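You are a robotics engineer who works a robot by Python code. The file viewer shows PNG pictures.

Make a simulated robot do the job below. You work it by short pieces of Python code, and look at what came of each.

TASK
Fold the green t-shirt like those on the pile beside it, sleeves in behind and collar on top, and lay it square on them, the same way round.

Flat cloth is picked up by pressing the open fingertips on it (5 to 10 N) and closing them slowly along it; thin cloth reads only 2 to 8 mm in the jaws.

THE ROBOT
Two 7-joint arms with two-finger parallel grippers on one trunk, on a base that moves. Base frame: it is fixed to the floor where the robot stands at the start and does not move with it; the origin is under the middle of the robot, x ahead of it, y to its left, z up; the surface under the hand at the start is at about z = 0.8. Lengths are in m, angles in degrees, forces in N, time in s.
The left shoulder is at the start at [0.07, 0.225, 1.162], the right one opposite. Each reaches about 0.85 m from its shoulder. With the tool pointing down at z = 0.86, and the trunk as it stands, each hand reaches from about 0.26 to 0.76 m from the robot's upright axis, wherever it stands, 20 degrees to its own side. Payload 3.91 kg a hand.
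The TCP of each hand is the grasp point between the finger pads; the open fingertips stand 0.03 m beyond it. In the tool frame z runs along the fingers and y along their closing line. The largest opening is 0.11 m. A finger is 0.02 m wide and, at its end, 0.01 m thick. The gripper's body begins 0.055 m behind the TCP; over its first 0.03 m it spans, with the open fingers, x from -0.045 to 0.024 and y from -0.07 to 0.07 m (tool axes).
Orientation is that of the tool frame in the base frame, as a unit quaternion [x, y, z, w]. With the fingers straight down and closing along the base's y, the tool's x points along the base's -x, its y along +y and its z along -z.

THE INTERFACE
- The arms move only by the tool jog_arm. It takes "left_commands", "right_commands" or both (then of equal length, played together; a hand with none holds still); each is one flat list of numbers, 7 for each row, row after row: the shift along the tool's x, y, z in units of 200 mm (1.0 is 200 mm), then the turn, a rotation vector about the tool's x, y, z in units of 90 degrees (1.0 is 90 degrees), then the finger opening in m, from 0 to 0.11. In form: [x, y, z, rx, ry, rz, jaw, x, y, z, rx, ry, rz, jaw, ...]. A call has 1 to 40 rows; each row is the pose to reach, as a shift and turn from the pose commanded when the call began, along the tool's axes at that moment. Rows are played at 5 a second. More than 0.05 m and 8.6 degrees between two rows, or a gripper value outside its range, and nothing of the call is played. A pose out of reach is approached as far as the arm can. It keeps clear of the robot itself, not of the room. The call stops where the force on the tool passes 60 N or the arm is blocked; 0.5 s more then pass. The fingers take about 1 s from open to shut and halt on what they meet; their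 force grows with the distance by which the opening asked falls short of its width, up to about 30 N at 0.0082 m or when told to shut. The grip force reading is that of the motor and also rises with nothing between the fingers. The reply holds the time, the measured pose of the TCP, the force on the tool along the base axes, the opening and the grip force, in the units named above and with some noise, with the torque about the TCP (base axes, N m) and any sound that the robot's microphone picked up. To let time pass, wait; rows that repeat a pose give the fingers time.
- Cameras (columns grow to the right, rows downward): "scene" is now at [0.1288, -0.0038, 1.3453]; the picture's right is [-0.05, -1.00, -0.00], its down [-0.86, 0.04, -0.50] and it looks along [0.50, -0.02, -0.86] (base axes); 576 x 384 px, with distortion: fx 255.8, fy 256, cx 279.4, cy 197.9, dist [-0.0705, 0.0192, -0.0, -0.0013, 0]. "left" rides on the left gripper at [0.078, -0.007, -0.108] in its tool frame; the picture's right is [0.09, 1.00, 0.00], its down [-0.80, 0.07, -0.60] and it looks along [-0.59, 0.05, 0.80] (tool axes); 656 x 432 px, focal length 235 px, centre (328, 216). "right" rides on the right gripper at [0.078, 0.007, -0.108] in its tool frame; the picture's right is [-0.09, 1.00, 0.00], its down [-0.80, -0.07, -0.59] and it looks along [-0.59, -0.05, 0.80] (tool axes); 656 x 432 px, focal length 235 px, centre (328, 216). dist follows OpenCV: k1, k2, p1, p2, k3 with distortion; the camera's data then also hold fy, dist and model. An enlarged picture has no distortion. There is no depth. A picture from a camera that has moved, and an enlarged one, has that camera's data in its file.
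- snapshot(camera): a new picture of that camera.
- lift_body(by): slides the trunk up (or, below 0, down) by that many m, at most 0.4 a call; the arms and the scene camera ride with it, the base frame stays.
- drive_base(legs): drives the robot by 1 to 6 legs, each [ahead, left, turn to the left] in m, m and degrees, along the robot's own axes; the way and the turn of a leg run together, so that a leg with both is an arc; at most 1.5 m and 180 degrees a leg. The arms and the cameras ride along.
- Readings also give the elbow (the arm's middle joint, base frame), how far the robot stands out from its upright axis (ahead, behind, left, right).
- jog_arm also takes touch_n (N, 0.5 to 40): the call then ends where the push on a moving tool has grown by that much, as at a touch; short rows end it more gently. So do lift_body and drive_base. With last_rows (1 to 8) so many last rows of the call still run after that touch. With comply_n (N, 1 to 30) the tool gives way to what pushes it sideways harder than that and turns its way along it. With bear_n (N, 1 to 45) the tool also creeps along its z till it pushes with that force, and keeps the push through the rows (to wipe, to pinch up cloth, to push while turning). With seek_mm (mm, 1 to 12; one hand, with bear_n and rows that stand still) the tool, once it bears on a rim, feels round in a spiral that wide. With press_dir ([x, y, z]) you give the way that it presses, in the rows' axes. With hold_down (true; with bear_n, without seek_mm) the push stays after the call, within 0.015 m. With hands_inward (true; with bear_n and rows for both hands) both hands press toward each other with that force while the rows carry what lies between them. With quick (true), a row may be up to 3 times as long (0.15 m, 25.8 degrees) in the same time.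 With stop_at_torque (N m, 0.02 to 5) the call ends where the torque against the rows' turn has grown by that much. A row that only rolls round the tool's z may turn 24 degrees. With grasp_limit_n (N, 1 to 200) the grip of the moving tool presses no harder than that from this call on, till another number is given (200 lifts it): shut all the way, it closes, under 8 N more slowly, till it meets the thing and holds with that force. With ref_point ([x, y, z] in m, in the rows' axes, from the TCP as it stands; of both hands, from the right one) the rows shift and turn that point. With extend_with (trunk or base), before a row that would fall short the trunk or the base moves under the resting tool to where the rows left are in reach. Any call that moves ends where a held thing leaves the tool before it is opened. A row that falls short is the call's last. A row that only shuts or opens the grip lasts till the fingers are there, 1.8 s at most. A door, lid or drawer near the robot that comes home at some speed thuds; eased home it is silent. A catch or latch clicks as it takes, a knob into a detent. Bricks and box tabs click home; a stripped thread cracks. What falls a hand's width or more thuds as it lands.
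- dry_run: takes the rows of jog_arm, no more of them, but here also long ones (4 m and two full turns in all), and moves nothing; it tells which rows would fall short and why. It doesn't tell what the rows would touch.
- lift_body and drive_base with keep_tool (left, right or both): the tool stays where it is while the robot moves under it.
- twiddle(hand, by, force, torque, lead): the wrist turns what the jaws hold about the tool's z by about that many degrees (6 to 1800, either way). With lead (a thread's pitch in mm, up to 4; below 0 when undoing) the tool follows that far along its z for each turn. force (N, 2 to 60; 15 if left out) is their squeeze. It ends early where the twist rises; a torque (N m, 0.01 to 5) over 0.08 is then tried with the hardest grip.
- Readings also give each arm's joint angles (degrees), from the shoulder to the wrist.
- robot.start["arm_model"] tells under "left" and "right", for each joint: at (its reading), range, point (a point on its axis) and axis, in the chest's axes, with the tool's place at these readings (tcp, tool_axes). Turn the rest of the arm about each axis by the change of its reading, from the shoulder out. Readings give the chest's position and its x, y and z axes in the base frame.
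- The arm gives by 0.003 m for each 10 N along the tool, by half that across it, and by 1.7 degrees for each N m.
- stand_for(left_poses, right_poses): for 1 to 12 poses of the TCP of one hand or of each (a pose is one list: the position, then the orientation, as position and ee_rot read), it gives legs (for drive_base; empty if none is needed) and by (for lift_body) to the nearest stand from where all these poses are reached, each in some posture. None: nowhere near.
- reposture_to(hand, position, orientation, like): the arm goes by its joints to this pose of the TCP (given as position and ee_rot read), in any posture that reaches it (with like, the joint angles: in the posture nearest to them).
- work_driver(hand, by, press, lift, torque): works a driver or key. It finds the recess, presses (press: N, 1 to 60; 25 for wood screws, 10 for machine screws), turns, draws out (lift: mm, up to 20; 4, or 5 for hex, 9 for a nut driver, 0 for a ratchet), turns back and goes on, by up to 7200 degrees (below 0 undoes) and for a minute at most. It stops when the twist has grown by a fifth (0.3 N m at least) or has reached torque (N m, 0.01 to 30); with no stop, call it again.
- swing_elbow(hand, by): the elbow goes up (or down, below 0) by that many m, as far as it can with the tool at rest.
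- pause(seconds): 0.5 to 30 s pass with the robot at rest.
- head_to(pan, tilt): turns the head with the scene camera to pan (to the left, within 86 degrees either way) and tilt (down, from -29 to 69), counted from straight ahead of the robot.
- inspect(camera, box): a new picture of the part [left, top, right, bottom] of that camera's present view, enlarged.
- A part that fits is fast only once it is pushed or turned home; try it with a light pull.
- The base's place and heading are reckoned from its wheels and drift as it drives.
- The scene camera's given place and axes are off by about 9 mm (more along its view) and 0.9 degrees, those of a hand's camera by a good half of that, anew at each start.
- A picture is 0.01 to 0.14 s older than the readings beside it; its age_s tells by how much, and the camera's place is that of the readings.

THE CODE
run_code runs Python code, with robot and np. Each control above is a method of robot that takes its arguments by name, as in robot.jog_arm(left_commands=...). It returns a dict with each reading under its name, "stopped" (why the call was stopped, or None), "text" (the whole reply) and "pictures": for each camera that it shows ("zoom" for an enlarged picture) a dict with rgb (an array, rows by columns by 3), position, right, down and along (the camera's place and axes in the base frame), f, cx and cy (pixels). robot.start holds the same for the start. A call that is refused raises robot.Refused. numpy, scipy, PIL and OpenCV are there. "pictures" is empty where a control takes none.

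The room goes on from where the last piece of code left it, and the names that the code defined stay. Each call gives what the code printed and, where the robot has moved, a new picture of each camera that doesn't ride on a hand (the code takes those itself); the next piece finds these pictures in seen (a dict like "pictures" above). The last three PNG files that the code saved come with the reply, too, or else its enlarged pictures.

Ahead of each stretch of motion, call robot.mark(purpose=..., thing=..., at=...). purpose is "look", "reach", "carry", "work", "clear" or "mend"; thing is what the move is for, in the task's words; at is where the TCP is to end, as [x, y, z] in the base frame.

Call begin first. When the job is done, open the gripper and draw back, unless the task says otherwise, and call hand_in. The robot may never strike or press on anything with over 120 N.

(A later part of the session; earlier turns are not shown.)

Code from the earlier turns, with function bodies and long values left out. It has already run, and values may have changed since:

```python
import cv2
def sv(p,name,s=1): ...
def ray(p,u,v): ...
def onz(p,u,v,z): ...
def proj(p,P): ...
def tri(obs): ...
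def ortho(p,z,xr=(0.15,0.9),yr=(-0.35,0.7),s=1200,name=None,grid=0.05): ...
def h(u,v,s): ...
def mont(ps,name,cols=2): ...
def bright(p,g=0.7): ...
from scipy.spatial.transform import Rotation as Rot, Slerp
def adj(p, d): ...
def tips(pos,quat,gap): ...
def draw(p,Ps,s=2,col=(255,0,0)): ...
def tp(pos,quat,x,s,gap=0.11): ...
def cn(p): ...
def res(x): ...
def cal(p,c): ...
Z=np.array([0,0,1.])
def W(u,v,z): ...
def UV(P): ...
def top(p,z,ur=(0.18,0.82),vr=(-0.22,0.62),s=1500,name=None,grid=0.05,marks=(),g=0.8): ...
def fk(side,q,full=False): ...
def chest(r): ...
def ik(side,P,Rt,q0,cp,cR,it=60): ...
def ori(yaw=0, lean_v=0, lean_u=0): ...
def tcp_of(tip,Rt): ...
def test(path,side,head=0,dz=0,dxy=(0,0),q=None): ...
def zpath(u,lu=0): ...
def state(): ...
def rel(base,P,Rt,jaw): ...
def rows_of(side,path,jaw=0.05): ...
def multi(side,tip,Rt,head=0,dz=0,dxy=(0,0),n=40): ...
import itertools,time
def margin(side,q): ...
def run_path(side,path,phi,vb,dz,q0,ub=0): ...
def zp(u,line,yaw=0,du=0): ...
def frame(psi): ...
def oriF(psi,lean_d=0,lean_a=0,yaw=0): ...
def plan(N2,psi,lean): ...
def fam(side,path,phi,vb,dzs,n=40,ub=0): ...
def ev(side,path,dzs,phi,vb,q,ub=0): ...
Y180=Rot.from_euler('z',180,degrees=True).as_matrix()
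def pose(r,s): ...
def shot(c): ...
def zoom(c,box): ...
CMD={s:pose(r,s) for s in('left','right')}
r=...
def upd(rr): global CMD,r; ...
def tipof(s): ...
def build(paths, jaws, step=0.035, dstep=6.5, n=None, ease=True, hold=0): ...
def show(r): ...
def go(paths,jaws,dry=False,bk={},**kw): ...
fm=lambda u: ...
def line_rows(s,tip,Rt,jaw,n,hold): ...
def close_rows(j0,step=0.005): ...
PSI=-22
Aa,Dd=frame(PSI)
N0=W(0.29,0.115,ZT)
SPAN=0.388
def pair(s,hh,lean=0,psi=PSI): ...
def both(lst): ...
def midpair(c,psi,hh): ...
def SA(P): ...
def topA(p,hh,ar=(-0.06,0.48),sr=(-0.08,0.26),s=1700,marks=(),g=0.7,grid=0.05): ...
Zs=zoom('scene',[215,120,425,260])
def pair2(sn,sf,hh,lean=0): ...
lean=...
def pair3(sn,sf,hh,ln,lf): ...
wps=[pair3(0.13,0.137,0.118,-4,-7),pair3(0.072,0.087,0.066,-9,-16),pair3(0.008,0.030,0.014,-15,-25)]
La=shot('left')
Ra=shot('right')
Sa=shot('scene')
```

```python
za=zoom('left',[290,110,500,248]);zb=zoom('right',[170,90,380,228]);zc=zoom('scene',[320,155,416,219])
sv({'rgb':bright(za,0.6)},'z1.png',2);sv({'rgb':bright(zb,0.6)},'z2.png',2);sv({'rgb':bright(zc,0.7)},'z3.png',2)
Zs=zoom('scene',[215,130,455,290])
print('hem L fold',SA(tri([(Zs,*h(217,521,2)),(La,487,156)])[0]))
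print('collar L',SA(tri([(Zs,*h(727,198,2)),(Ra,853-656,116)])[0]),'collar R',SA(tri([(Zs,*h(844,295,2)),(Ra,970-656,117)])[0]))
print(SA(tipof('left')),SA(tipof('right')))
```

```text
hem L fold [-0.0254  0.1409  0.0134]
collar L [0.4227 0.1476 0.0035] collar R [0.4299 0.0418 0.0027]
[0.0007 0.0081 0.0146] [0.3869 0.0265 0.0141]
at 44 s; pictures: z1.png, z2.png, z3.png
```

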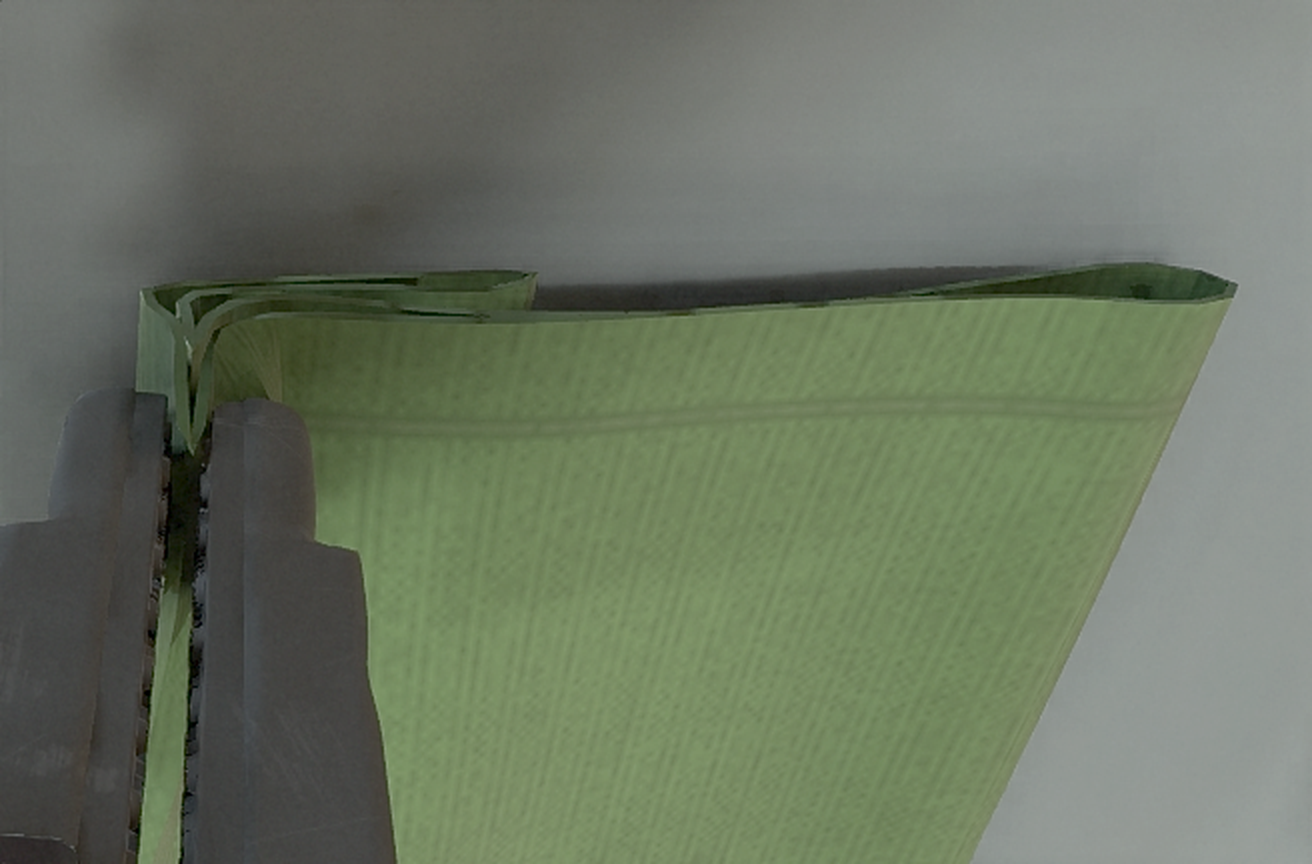

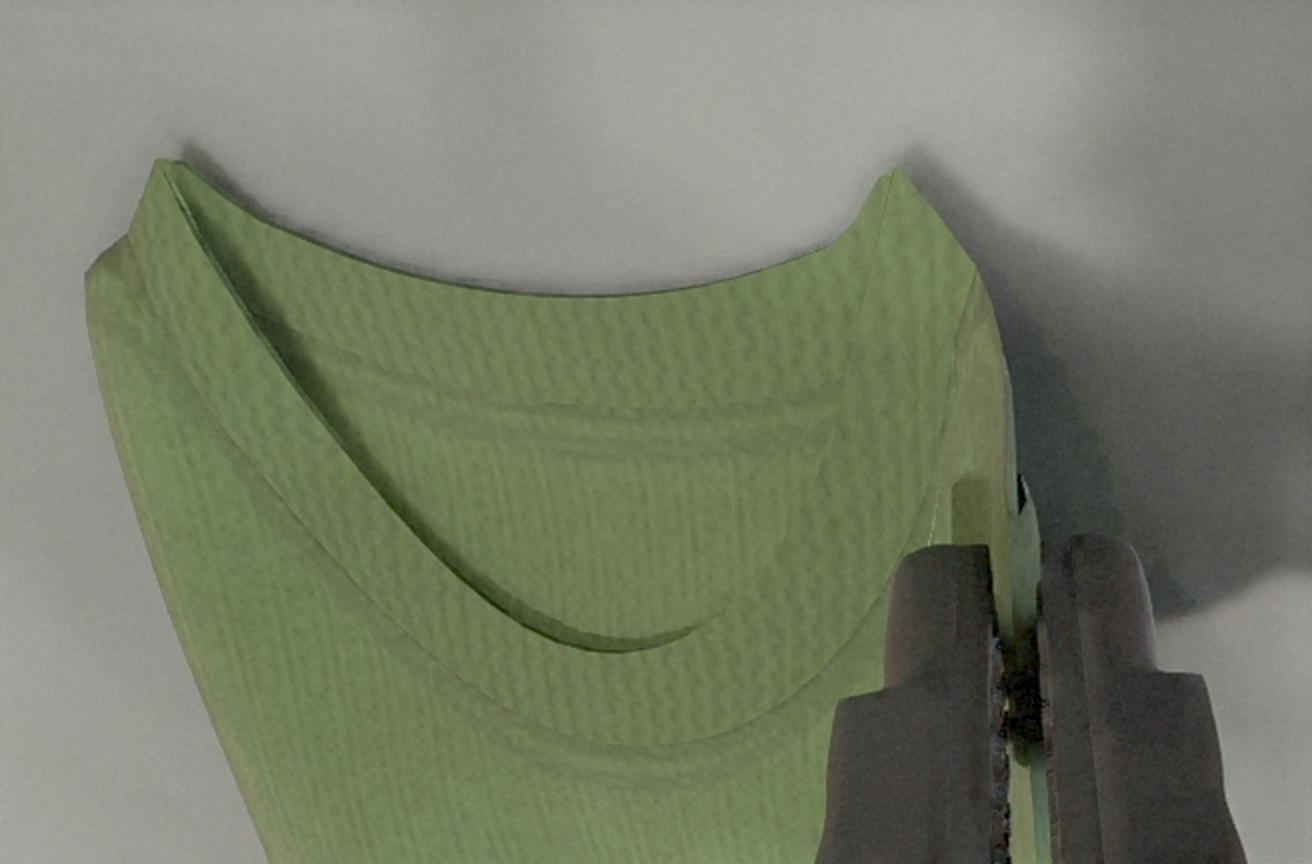

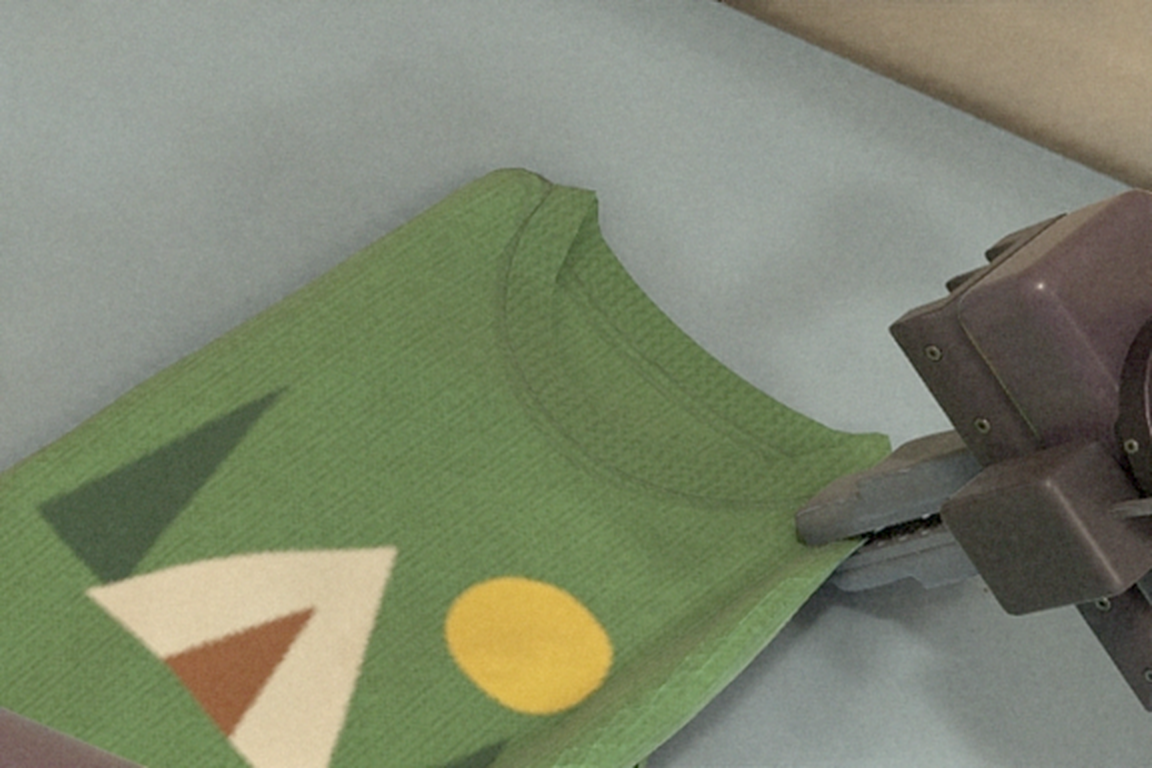

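```python
wps=[pair3(0.075,0.088,0.075,-9,-15),pair3(0.14,0.142,0.14,-3,-5),pair3(0.186,0.178,0.182,0,0)]
robot.mark(purpose='mend',thing='green t-shirt: widen the fold to match the pile',at=[float(a) for a in tcp_of(*wps[-1][0])])
go(both(wps),{'left':[0,0],'right':[0,0]},bk=dict(step=0.02))
La=shot('left');Ra=shot('right');Sa=shot('scene')
Zs=zoom('scene',[215,120,425,260]);sv({'rgb':bright(Zs)},'z1.png',2.2)
mont([topA(Zs,0.003,s=1300),topA(La,0.003,s=1300),topA(Ra,0.003,s=1300)],'m1.png',cols=3)
mont([bright(zoom('left',[180,70,420,228])),bright(zoom('right',[260,70,500,228]))],'m2.png')
```

```text
17 rows; every row is in reach
t 48.9 stopped None
left tip [0.3602 0.2873 0.9815] F [3.1, -0.3, -1.2] gap 0.0032 grip 30.7 q [101.2, 13.5, -112.2, 94.3, -69.7, 9.1, 111.2]
right tip [0.7164 0.1331 0.9826] F [0.0, -0.1, 0.0] gap 0.0038 grip 30.0 q [94.4, 18.6, -126.1, 33.2, -72.1, 31.3, -12.5]
chest [0.0071, 0.0005, 1.3217] | ["left joints allow a turn about the tool's z of: [300.0, -60.0]", "right joints allow a turn about the tool's z of: [200.0, -170.0]"]
at 49 s; pictures: scene, z1.png, m1.png, m2.png
```

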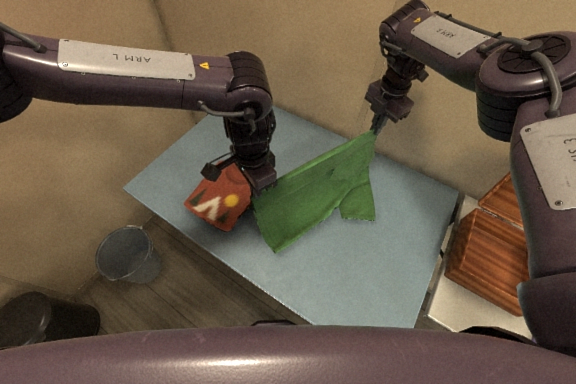

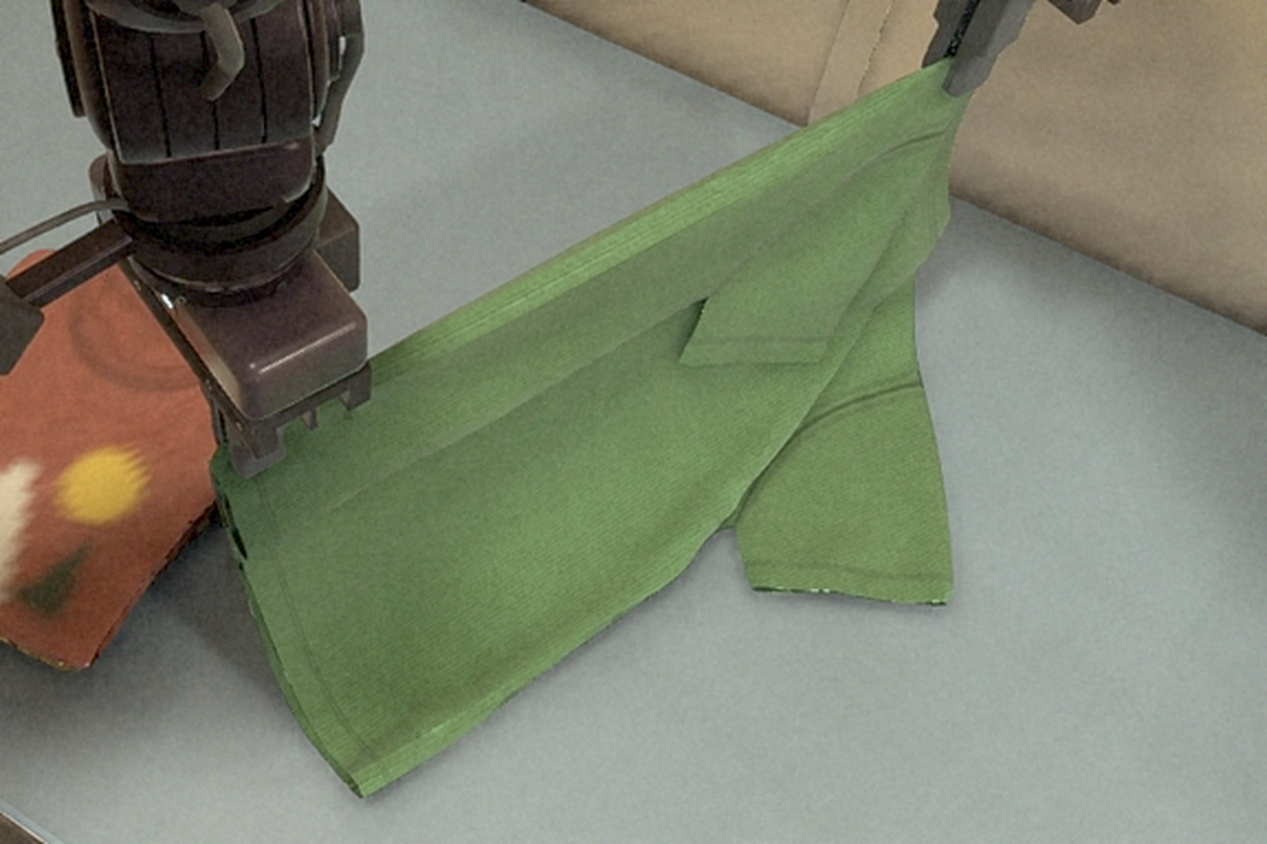

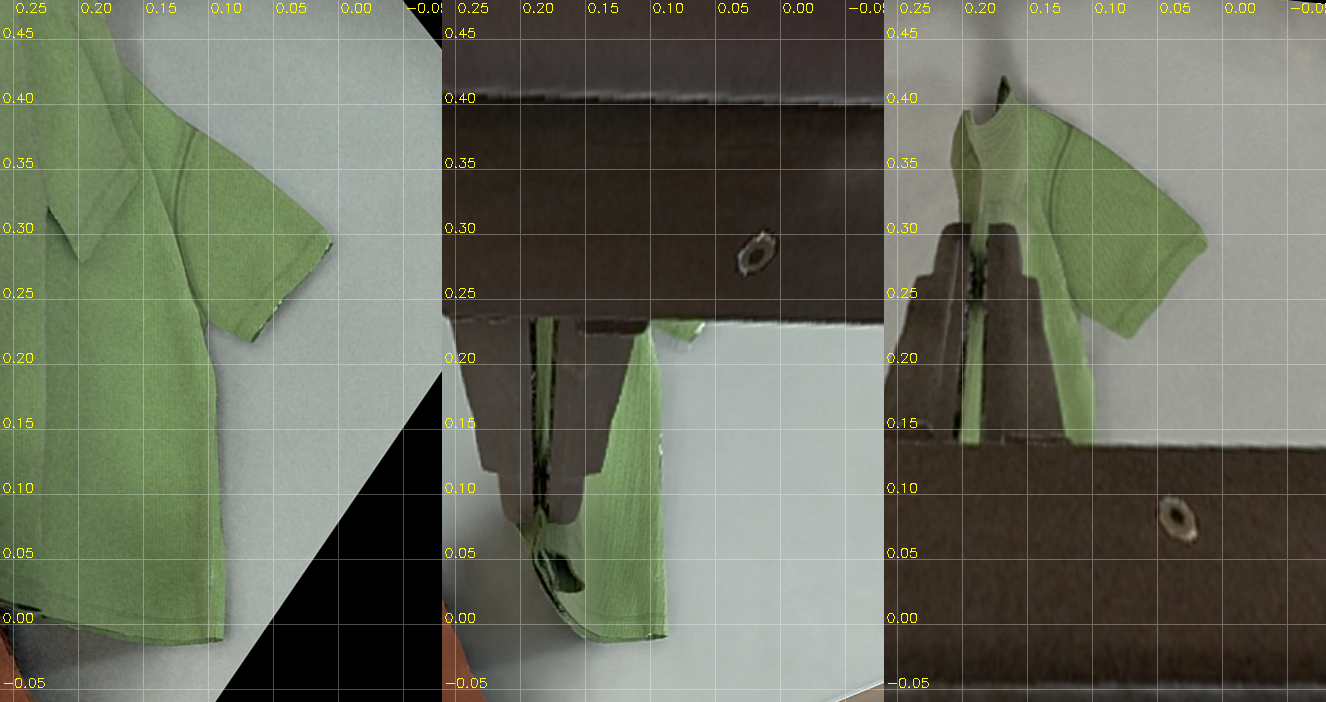

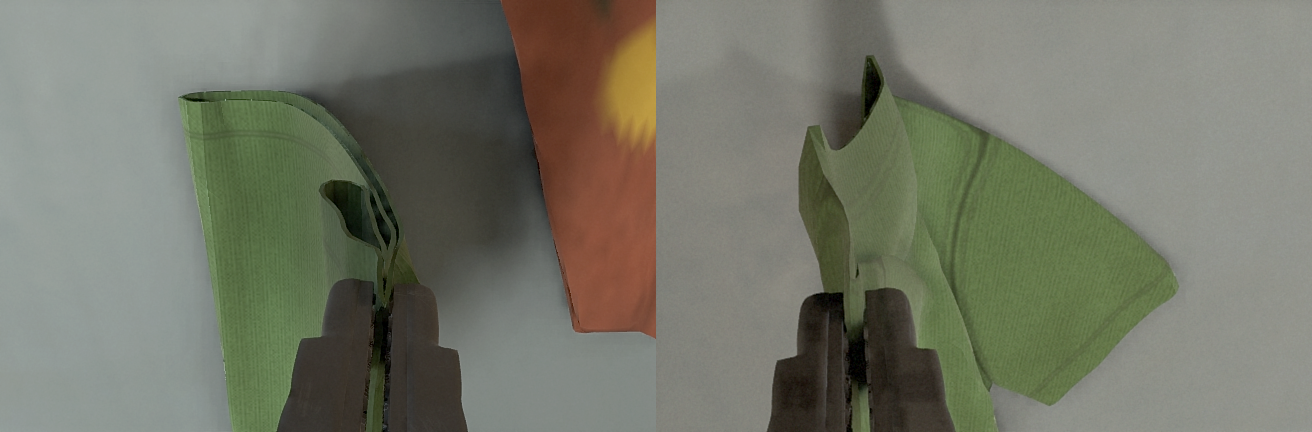

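```python
wps=[pair3(0.149,0.148,0.178,0,0),pair3(0.112,0.112,0.146,-2,-5),pair3(0.054,0.054,0.069,-8,-16),pair3(-0.006,-0.005,0.014,-13,-25)]
ext=wps+[pair3(-0.02,-0.02,0.016,-10,-25),pair3(-0.04,-0.045,0.03,-3,-22),pair3(-0.045,-0.05,0.07,0,-15)]
print(robot.dry_run(left_commands=rows_of('left',both(ext)['left'],0.03),right_commands=rows_of('right',both(ext)['right'],0.03))['text'])
print(UV(tcp_of(*ext[-2][1])-0.11*ext[-2][1][1][:,2]))
robot.mark(purpose='work',thing='green t-shirt: lay the front over the folded sides',at=[float(a) for a in tcp_of(*wps[-1][0])])
go(both(wps),{'left':[0,0],'right':[0,0]},bk=dict(step=0.015))
La=shot('left');Ra=shot('right');Sa=shot('scene');Zs=zoom('scene',[215,130,455,290])
sv({'rgb':bright(Zs)},'z1.png',2);mont([bright(zoom('left',[290,110,500,248]),0.6),bright(zoom('right',[160,90,370,228]),0.6)],'m1.png')
mont([topA(Zs,0.008,s=1300),topA(La,0.008,s=1300),topA(Ra,0.008,s=1300)],'m2.png',cols=3)
```

```text
every row is in reach
[ 0.6126039  -0.12043347  0.95980574]
24 rows; every row is in reach
t 55.1 stopped None
left tip [0.2882 0.1098 0.8139] F [3.0, 3.0, -0.2] gap 0.0032 grip 29.8 q [75.0, -17.4, -122.3, 86.6, -71.5, -21.4, 140.2]
right tip [ 0.6482 -0.0353  0.8156] F [-2.1, -0.7, 1.5] gap 0.0038 grip 29.8 q [75.8, 69.2, -119.6, 83.1, -22.9, 6.2, -15.6]
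chest [0.0057, -0.002, 1.3217] | ["left joints allow a turn about the tool's z of: [30.0, -40.0]", "right joints allow a turn about the tool's z of: [200.0, -160.0]"]
at 56 s; pictures: scene, z1.png, m1.png, m2.png
```

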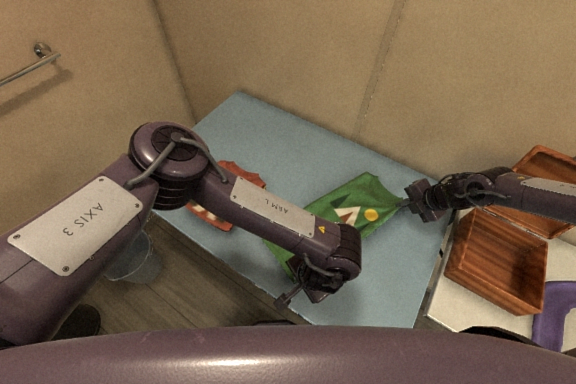

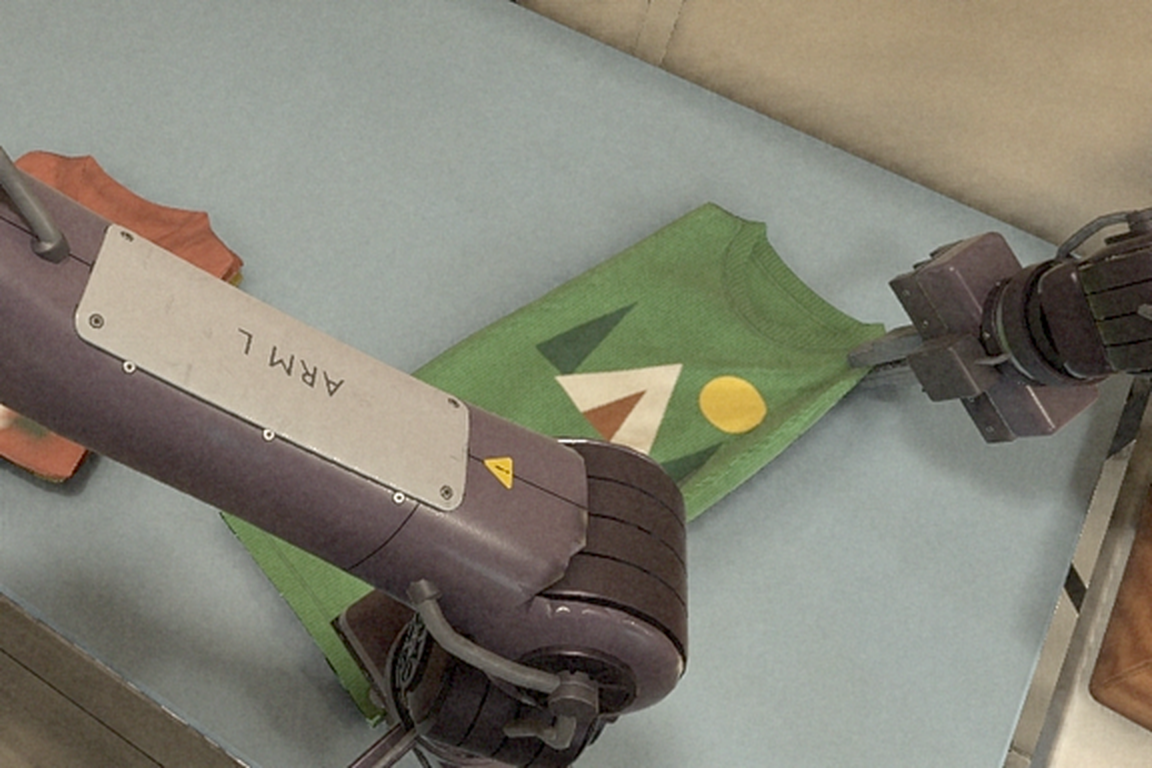

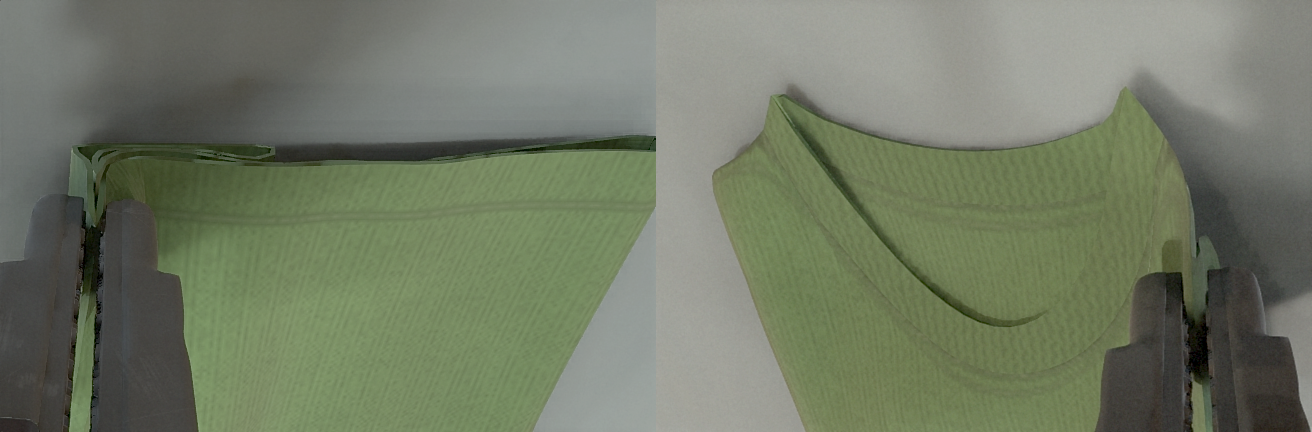

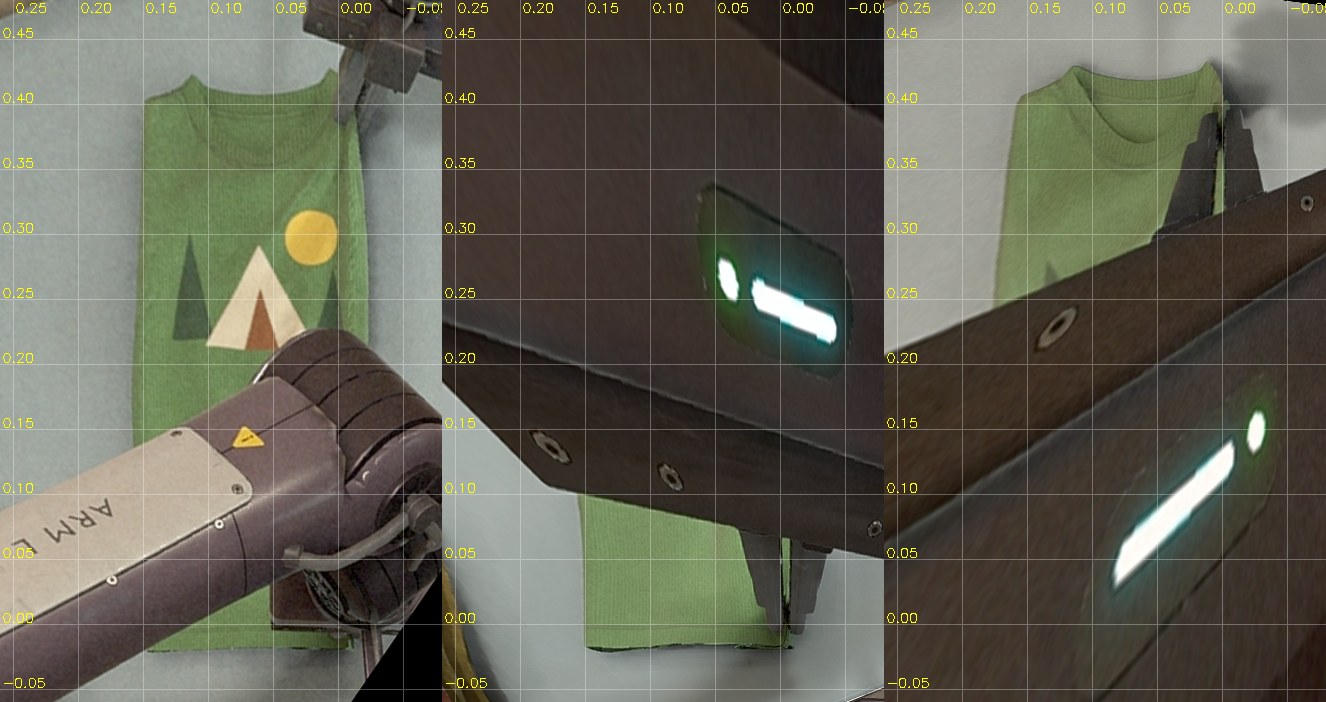

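```python
wps=[pair3(-0.008,-0.007,0.0145,-13,-25),pair3(-0.02,-0.02,0.016,-10,-25),pair3(-0.038,-0.042,0.028,-4,-22),pair3(-0.044,-0.048,0.07,0,-13),pair3(-0.03,-0.04,0.13,0,0)]
def rows_list(s,lst,jaws): return [float(a) for (p,R_),j in zip(lst,jaws) for a in rel(CMD[s],tcp_of(p,R_),R_,j)]
seq=[(-0.006,-0.005,0.014,-13,-25,0.02),(-0.010,-0.009,0.0145,-12.5,-25,0.03),(-0.016,-0.016,0.015,-11,-25,0.03),(-0.023,-0.024,0.017,-9,-25,0.03),(-0.031,-0.033,0.021,-6.5,-24,0.03),(-0.038,-0.042,0.028,-4,-22,0.03),(-0.043,-0.047,0.042,-2,-19,0.034),(-0.044,-0.048,0.065,0,-14,0.04),(-0.04,-0.046,0.092,0,-8,0.045),(-0.035,-0.042,0.116,0,-3,0.05),(-0.03,-0.04,0.13,0,0,0.05)]
B=both([pair3(*q_[:5]) for q_ in seq]);J=[q_[5] for q_ in seq]
c=dict(left_commands=rows_list('left',B['left'],J),right_commands=rows_list('right',B['right'],J))
d=robot.dry_run(**c)['text'];print(d)
if 'every' in d:
    robot.mark(purpose='clear',thing='green t-shirt',at=[float(a) for a in tcp_of(*B['left'][-1])])
    upd(robot.jog_arm(**c,grasp_limit_n=200));show(r)
La=shot('left');Ra=shot('right');Sa=shot('scene');Zs=zoom('scene',[215,130,455,290])
sv({'rgb':bright(Zs)},'z1.png',2);mont([bright(La),bright(Ra)],'m1.png')
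mont([topA(Zs,0.008,s=1300),topA(La,0.008,s=1300),topA(Ra,0.008,s=1300)],'m2.png',cols=3)
```

```text
every row is in reach
t 58.2 stopped None
left tip [0.278  0.0872 0.9302] F [0.9, -1.3, -2.7] gap 0.0502 grip 0.0 q [88.9, -7.6, -107.6, 104.2, -73.3, -5.6, 141.8]
right tip [ 0.6343 -0.0671  0.9301] F [0.1, -0.3, -0.7] gap 0.0499 grip 0.1 q [97.8, 65.4, -118.9, 86.9, -68.4, 4.2, -8.7]
chest [0.0059, -0.001, 1.3211] | ["left joints allow a turn about the tool's z of: [170.0, -30.0]", "right joints allow a turn about the tool's z of: [180.0, -170.0]"]
at 58 s; pictures: scene, z1.png, m1.png, m2.png
```

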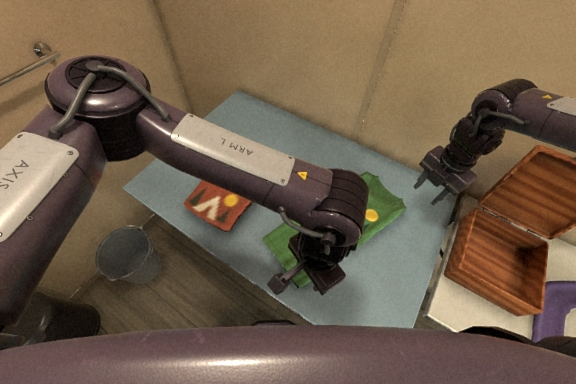

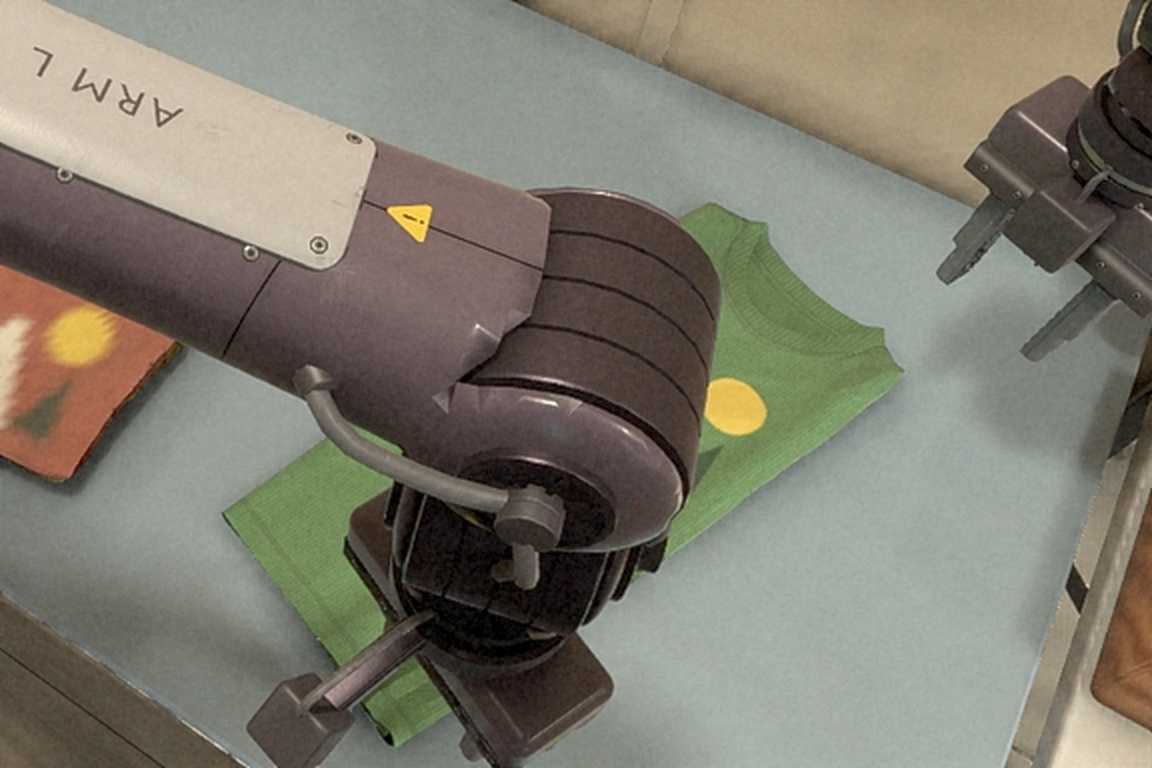

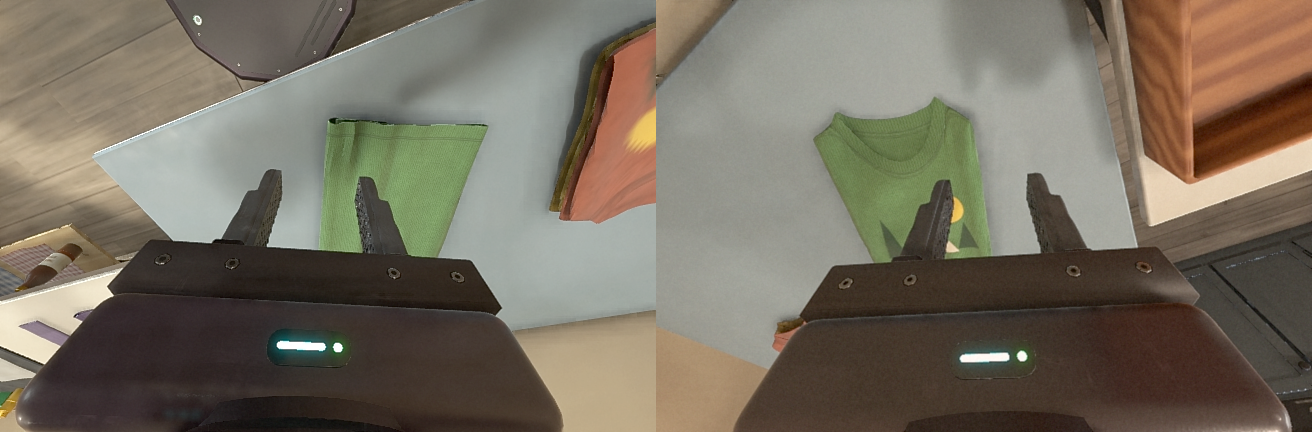

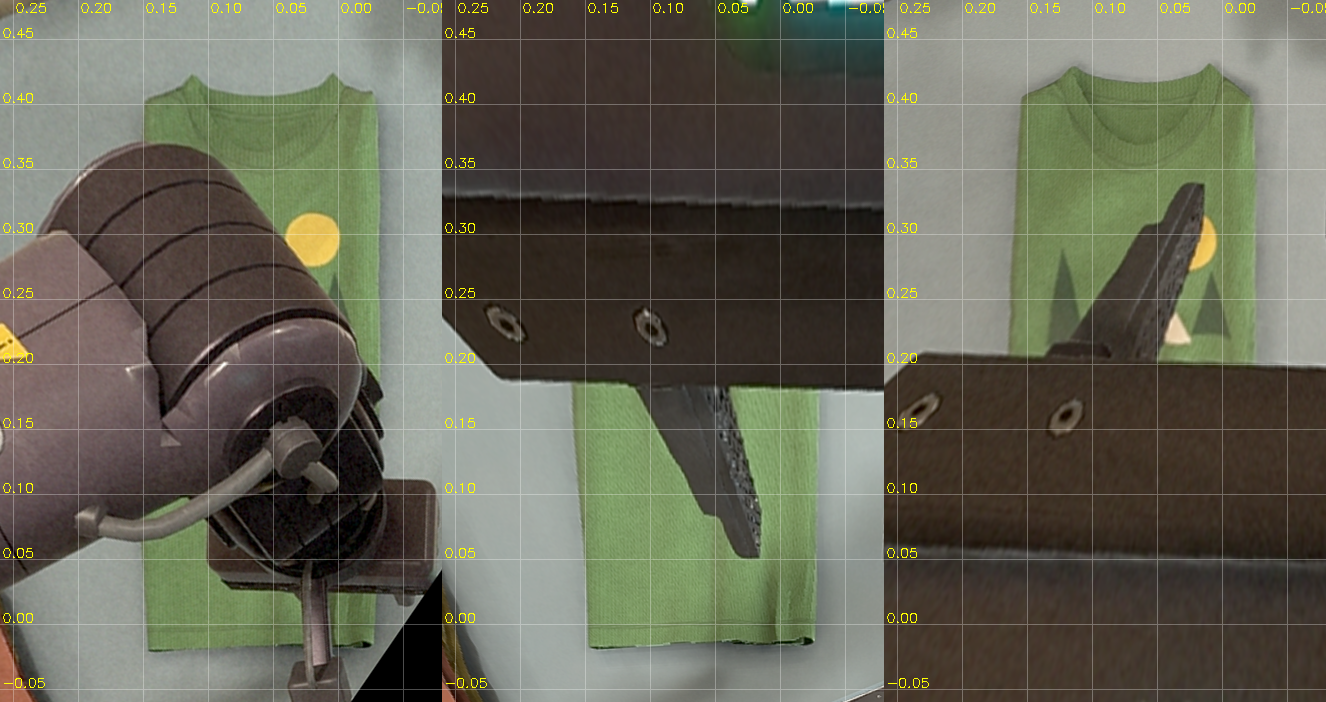

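```python
AM_=0.197;SL,SR=0.136,-0.006;HALF=(SL-SR)/2
def side_pair(c,psi,lean=0,half=None):
    # both hands across the strip, closing along its length; lean>0: tops toward the robot
    half=HALF if half is None else half;a,d=frame(psi)
    return (c+d*half,oriF(psi,0,-lean,-90)),(c-d*half,oriF(psi,0,-lean,90))
C1=N0+AM_*Aa+(SL+SR)/2*Dd
print(UV(C1));print(side_pair(C1,PSI)[0][1].round(2),Dd.round(2))
PV=0.438
grasp=[side_pair(C1+0.1*Z,PSI),side_pair(C1,PSI),side_pair(C1+0.27*Z,PSI)]
drape=[side_pair(W(0.52,PV,1.07),1),side_pair(W(0.41,PV,0.955),1,10),side_pair(W(0.295,PV,0.853),1,22),side_pair(W(0.26,PV,0.87),1,18)]
QL2=np.array([100,20,-110,80,-70,5,50.]);QR3=np.array([100,30,-115,80,-70,5,80.])
def ev2(lst,dzs,phi,vb,ub):
    B=both(lst);El,Ml,ql=ev('left',B['left'],dzs,phi,vb,QL2,ub);Er,Mr,qr=ev('right',B['right'],dzs,phi,vb,QR3,ub)
    return round(El),round(Er),round(Ml),round(Mr),round(min(ql[:,3].min(),qr[:,3].min())),ql,qr
print('single stand')
for ub,vb,phi in itertools.product((0,-0.03),(0.2,0.25,0.3,0.35),(-15,-5,5)):
    for dz in(0.16,0.05):
        g=ev2(grasp,[dz]*3,phi,vb,ub);d_=ev2(drape,[dz]*4,phi,vb,ub)
        if g[0]+g[1]+d_[0]+d_[1]<60: print(ub,vb,phi,dz,g[:5],d_[:5])
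print('grasp only')
for vb,phi in itertools.product((0,0.08,0.16,0.24),(-15,-5,5,15)):
    print(vb,phi,ev2(grasp,[0.16]*3,phi,vb,0)[:5],ev2(grasp,[0.08]*3,phi,vb,0)[:5])
print('drape only')
for ub,vb,phi in itertools.product((0,-0.04),(0.3,0.37,0.44),(0,10)):
    print(ub,vb,phi,ev2(drape,[0.16]*4,phi,vb,ub)[:5])
```

```text
[0.49700465 0.10146945 0.8       ]
[[ 0.66  0.75  0.  ]
 [ 0.75 -0.66  0.  ]
 [ 0.    0.   -1.  ]] [0.66 0.75 0.  ]
single stand
grasp only
0 -15 (0, 115, 2, 1, 24) (0, 20, 1, 1, 46)
0 -5 (0, 0, 5, 8, 47) (0, 0, 4, 9, 63)
0 5 (0, 0, 7, 9, 57) (0, 0, 7, 9, 71)
0 15 (0, 0, 7, 8, 37) (0, 0, 7, 8, 55)
0.08 -15 (0, 0, 5, 8, 47) (0, 0, 4, 10, 63)
0.08 -5 (0, 0, 7, 9, 63) (0, 0, 7, 9, 76)
0.08 5 (0, 0, 7, 8, 50) (0, 0, 8, 8, 65)
0.08 15 (0, 0, 3, 6, 24) (0, 0, 8, 5, 47)
0.16 -15 (0, 0, 7, 9, 58) (0, 0, 6, 9, 72)
0.16 -5 (0, 0, 8, 8, 55) (0, 0, 8, 8, 69)
0.16 5 (0, 0, 7, 6, 33) (0, 0, 8, 6, 53)
0.16 15 (169, 0, 1, 2, 22) (75, 0, 1, 1, 31)
0.24 -15 (0, 0, 8, 8, 55) (0, 0, 8, 8, 69)
0.24 -5 (0, 0, 7, 6, 33) (0, 0, 8, 6, 53)
0.24 5 (154, 0, 1, 3, 21) (58, 0, 1, 2, 31)
0.24 15 (320, 6, 1, 1, 14) (263, 1, 1, 1, 32)
drape only
0 0.3 0 (0, 0, 6, 6, 63)
0 0.3 10 (0, 0, 9, 6, 78)
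0 0.37 0 (0, 0, 8, 8, 76)
0 0.37 10 (0, 0, 9, 7, 77)
0 0.44 0 (0, 0, 8, 8, 84)
0 0.44 10 (0, 0, 9, 5, 71)
-0.04 0.3 0 (0, 0, 7, 7, 46)
-0.04 0.3 10 (0, 0, 8, 8, 65)
-0.04 0.37 0 (0, 0, 8, 9, 62)
-0.04 0.37 10 (0, 0, 8, 9, 62)
-0.04 0.44 0 (0, 0, 8, 10, 71)
-0.04 0.44 10 (0, 0, 7, 8, 54)
at 58 s; pictures: none, as the robot has not moved
```

```python
for phi in(36,20,10,3):
    for s in('left','right'):
        E,M,qq=ev(s,[(tipof(s),CMD[s][1])],[0.16],phi,0,np.array(r[s+'_joint angles']));print(phi,s,round(E),round(M),qq.round(0))
```

```text
36 left 0 12 [[  90.   -8. -109.  103.  -72.   -4.  140.]]
36 right 0 13 [[  92.   64. -111.   83.  -71.    3.  -11.]]
20 left 0 12 [[  90.    8. -110.  114.  -72.   -8.  152.]]
20 right 0 14 [[  91.   35. -113.   66.  -70.   10.  -14.]]
10 left 0 12 [[  90.   18. -111.  122.  -72.  -11.  159.]]
10 right 0 14 [[  89.   15. -115.   49.  -70.   16.  -19.]]
3 left 0 9 [[  89.   26. -112.  127.  -73.  -14.  163.]]
3 right 0 14 [[  87.   -3. -122.   30.  -70.   26.  -25.]]
at 58 s; pictures: none, as the robot has not moved
```

```python
robot.mark(purpose='reach',thing='green t-shirt: middle of the folded strip',at=[float(a) for a in C1+HALF*Dd+0.036*Z])
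upd(robot.drive_base(legs=[[0,0,-31]],keep_tool='both'));show(r);print(r['robot x, y, heading'])
La=shot('left');Ra=shot('right');Sa=shot('scene');Zs=zoom('scene',[160,110,400,270])
sv({'rgb':bright(Zs)},'z1.png',2)
mont([topA(Zs,0.008,s=1300),topA(La,0.008,s=1300),topA(Ra,0.008,s=1300)],'m2.png',cols=3)
```

```text
t 63.3 stopped None
left tip [0.2774 0.0885 0.9298] F [2.1, -2.8, -0.7] gap 0.0502 grip 0.1 q [88.9, 23.0, -111.1, 127.0, -73.2, -13.9, 163.3]
right tip [ 0.6359 -0.0631  0.93  ] F [-1.9, -1.8, 1.2] gap 0.0499 grip 0.1 q [89.6, 5.8, -118.1, 43.2, -69.6, 19.7, -20.6]
chest [0.0062, -0.0014, 1.322] | []
[0.0001, -0.001, -13.3]
at 63 s; pictures: scene, z1.png, m2.png
```

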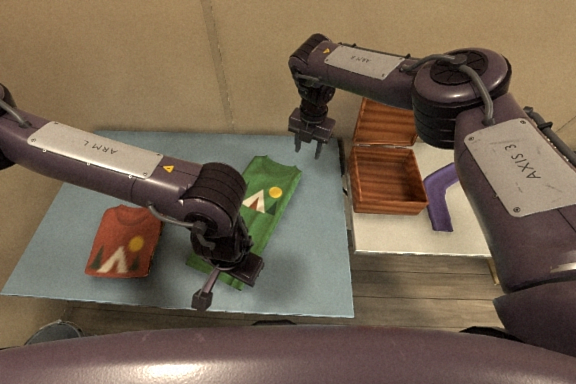

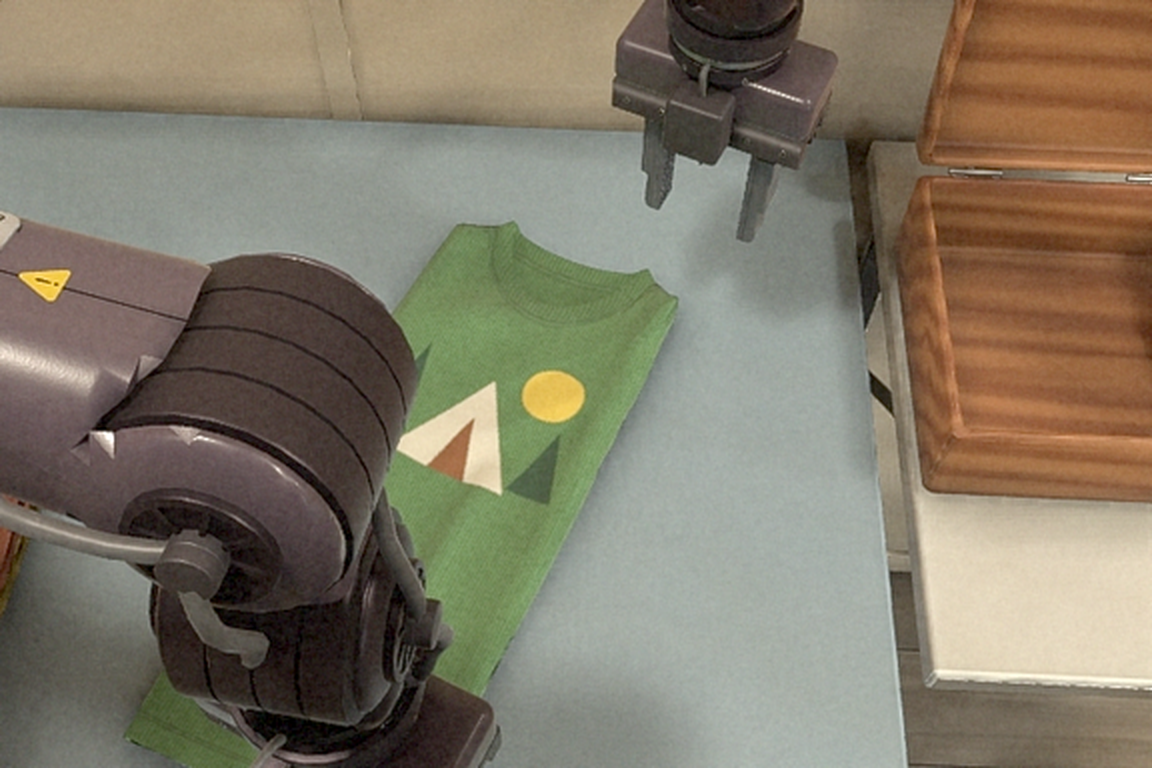

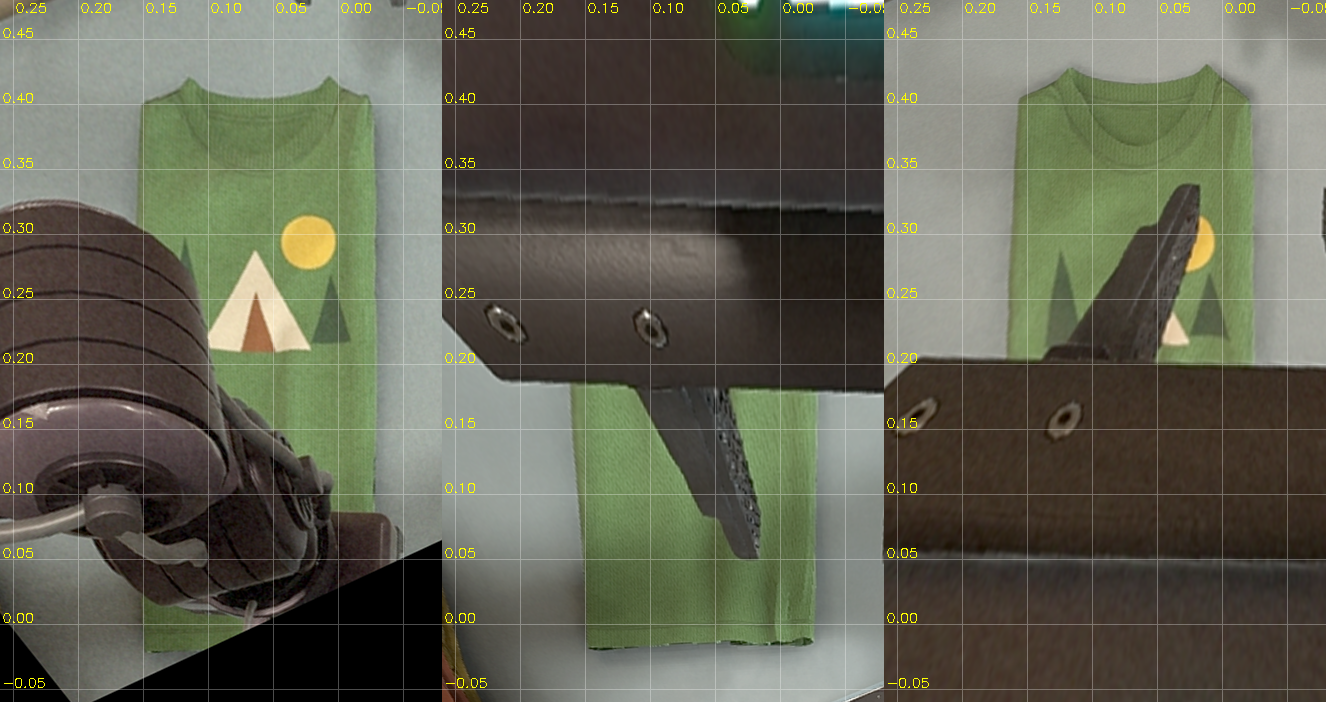

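```python
AM_=0.196;SL,SR=0.139,-0.004;HALF=(SL-SR)/2;C1=N0+AM_*Aa+(SL+SR)/2*Dd
gl,gr=side_pair(C1+0.035*Z,PSI)
def mixR(R1,R2,t): return Slerp([0,1],Rot.from_matrix([R1,R2]))(t).as_matrix()
ml=(tipof('left')*0.25+gl[0]*0.75+0.02*Dd+0.02*Z,mixR(CMD['left'][1],gl[1],0.78));mr=(tipof('right')*0.25+gr[0]*0.75-0.012*Dd+0.02*Z,mixR(CMD['right'][1],gr[1],0.78))
chk=both([(ml,mr),(gl,gr),side_pair(C1+0.006*Z,PSI),side_pair(C1+0.27*Z,PSI)])
print(robot.dry_run(left_commands=rows_of('left',chk['left']),right_commands=rows_of('right',chk['right']))['text'])
robot.mark(purpose='reach',thing='green t-shirt: middle of the folded strip',at=[float(a) for a in C1+HALF*Dd+0.036*Z])
go({'left':[ml,gl],'right':[mr,gr]},{'left':[0.05,0.05],'right':[0.05,0.05]},bk=dict(step=0.03,dstep=7))
La=shot('left');Ra=shot('right');Zs=zoom('scene',[160,110,400,270])
fm=[(AM_+sg*b,s_+a) for s_ in(SL,SR) for a in(-.01,.01) for sg in(-1,1) for b in(.025,.035)]
mont([bright(La),bright(Ra)],'m1.png')
mont([topA(Zs,0.008,s=1300,marks=fm),topA(La,0.008,s=1300,marks=fm),topA(Ra,0.008,s=1300,marks=fm)],'m2.png',cols=3)
```

```text
every row is in reach
17 rows; every row is in reach
t 67.7 stopped None
left tip [0.5245 0.1694 0.8355] F [0.8, -2.5, -0.6] gap 0.0502 grip 0.0 q [87.5, 14.5, -127.6, 69.9, -52.6, 9.9, 32.3]
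right tip [0.4691 0.0364 0.8347] F [-1.0, -0.4, 0.6] gap 0.0499 grip 0.1 q [70.9, 9.1, -99.8, 70.7, -71.6, -13.7, 88.3]
chest [0.0066, -0.0011, 1.3231] | ["left joints allow a turn about the tool's z of: [210.0, -160.0]", "right joints allow a turn about the tool's z of: [90.0, -290.0]"]
at 68 s; pictures: scene, m1.png, m2.png
```

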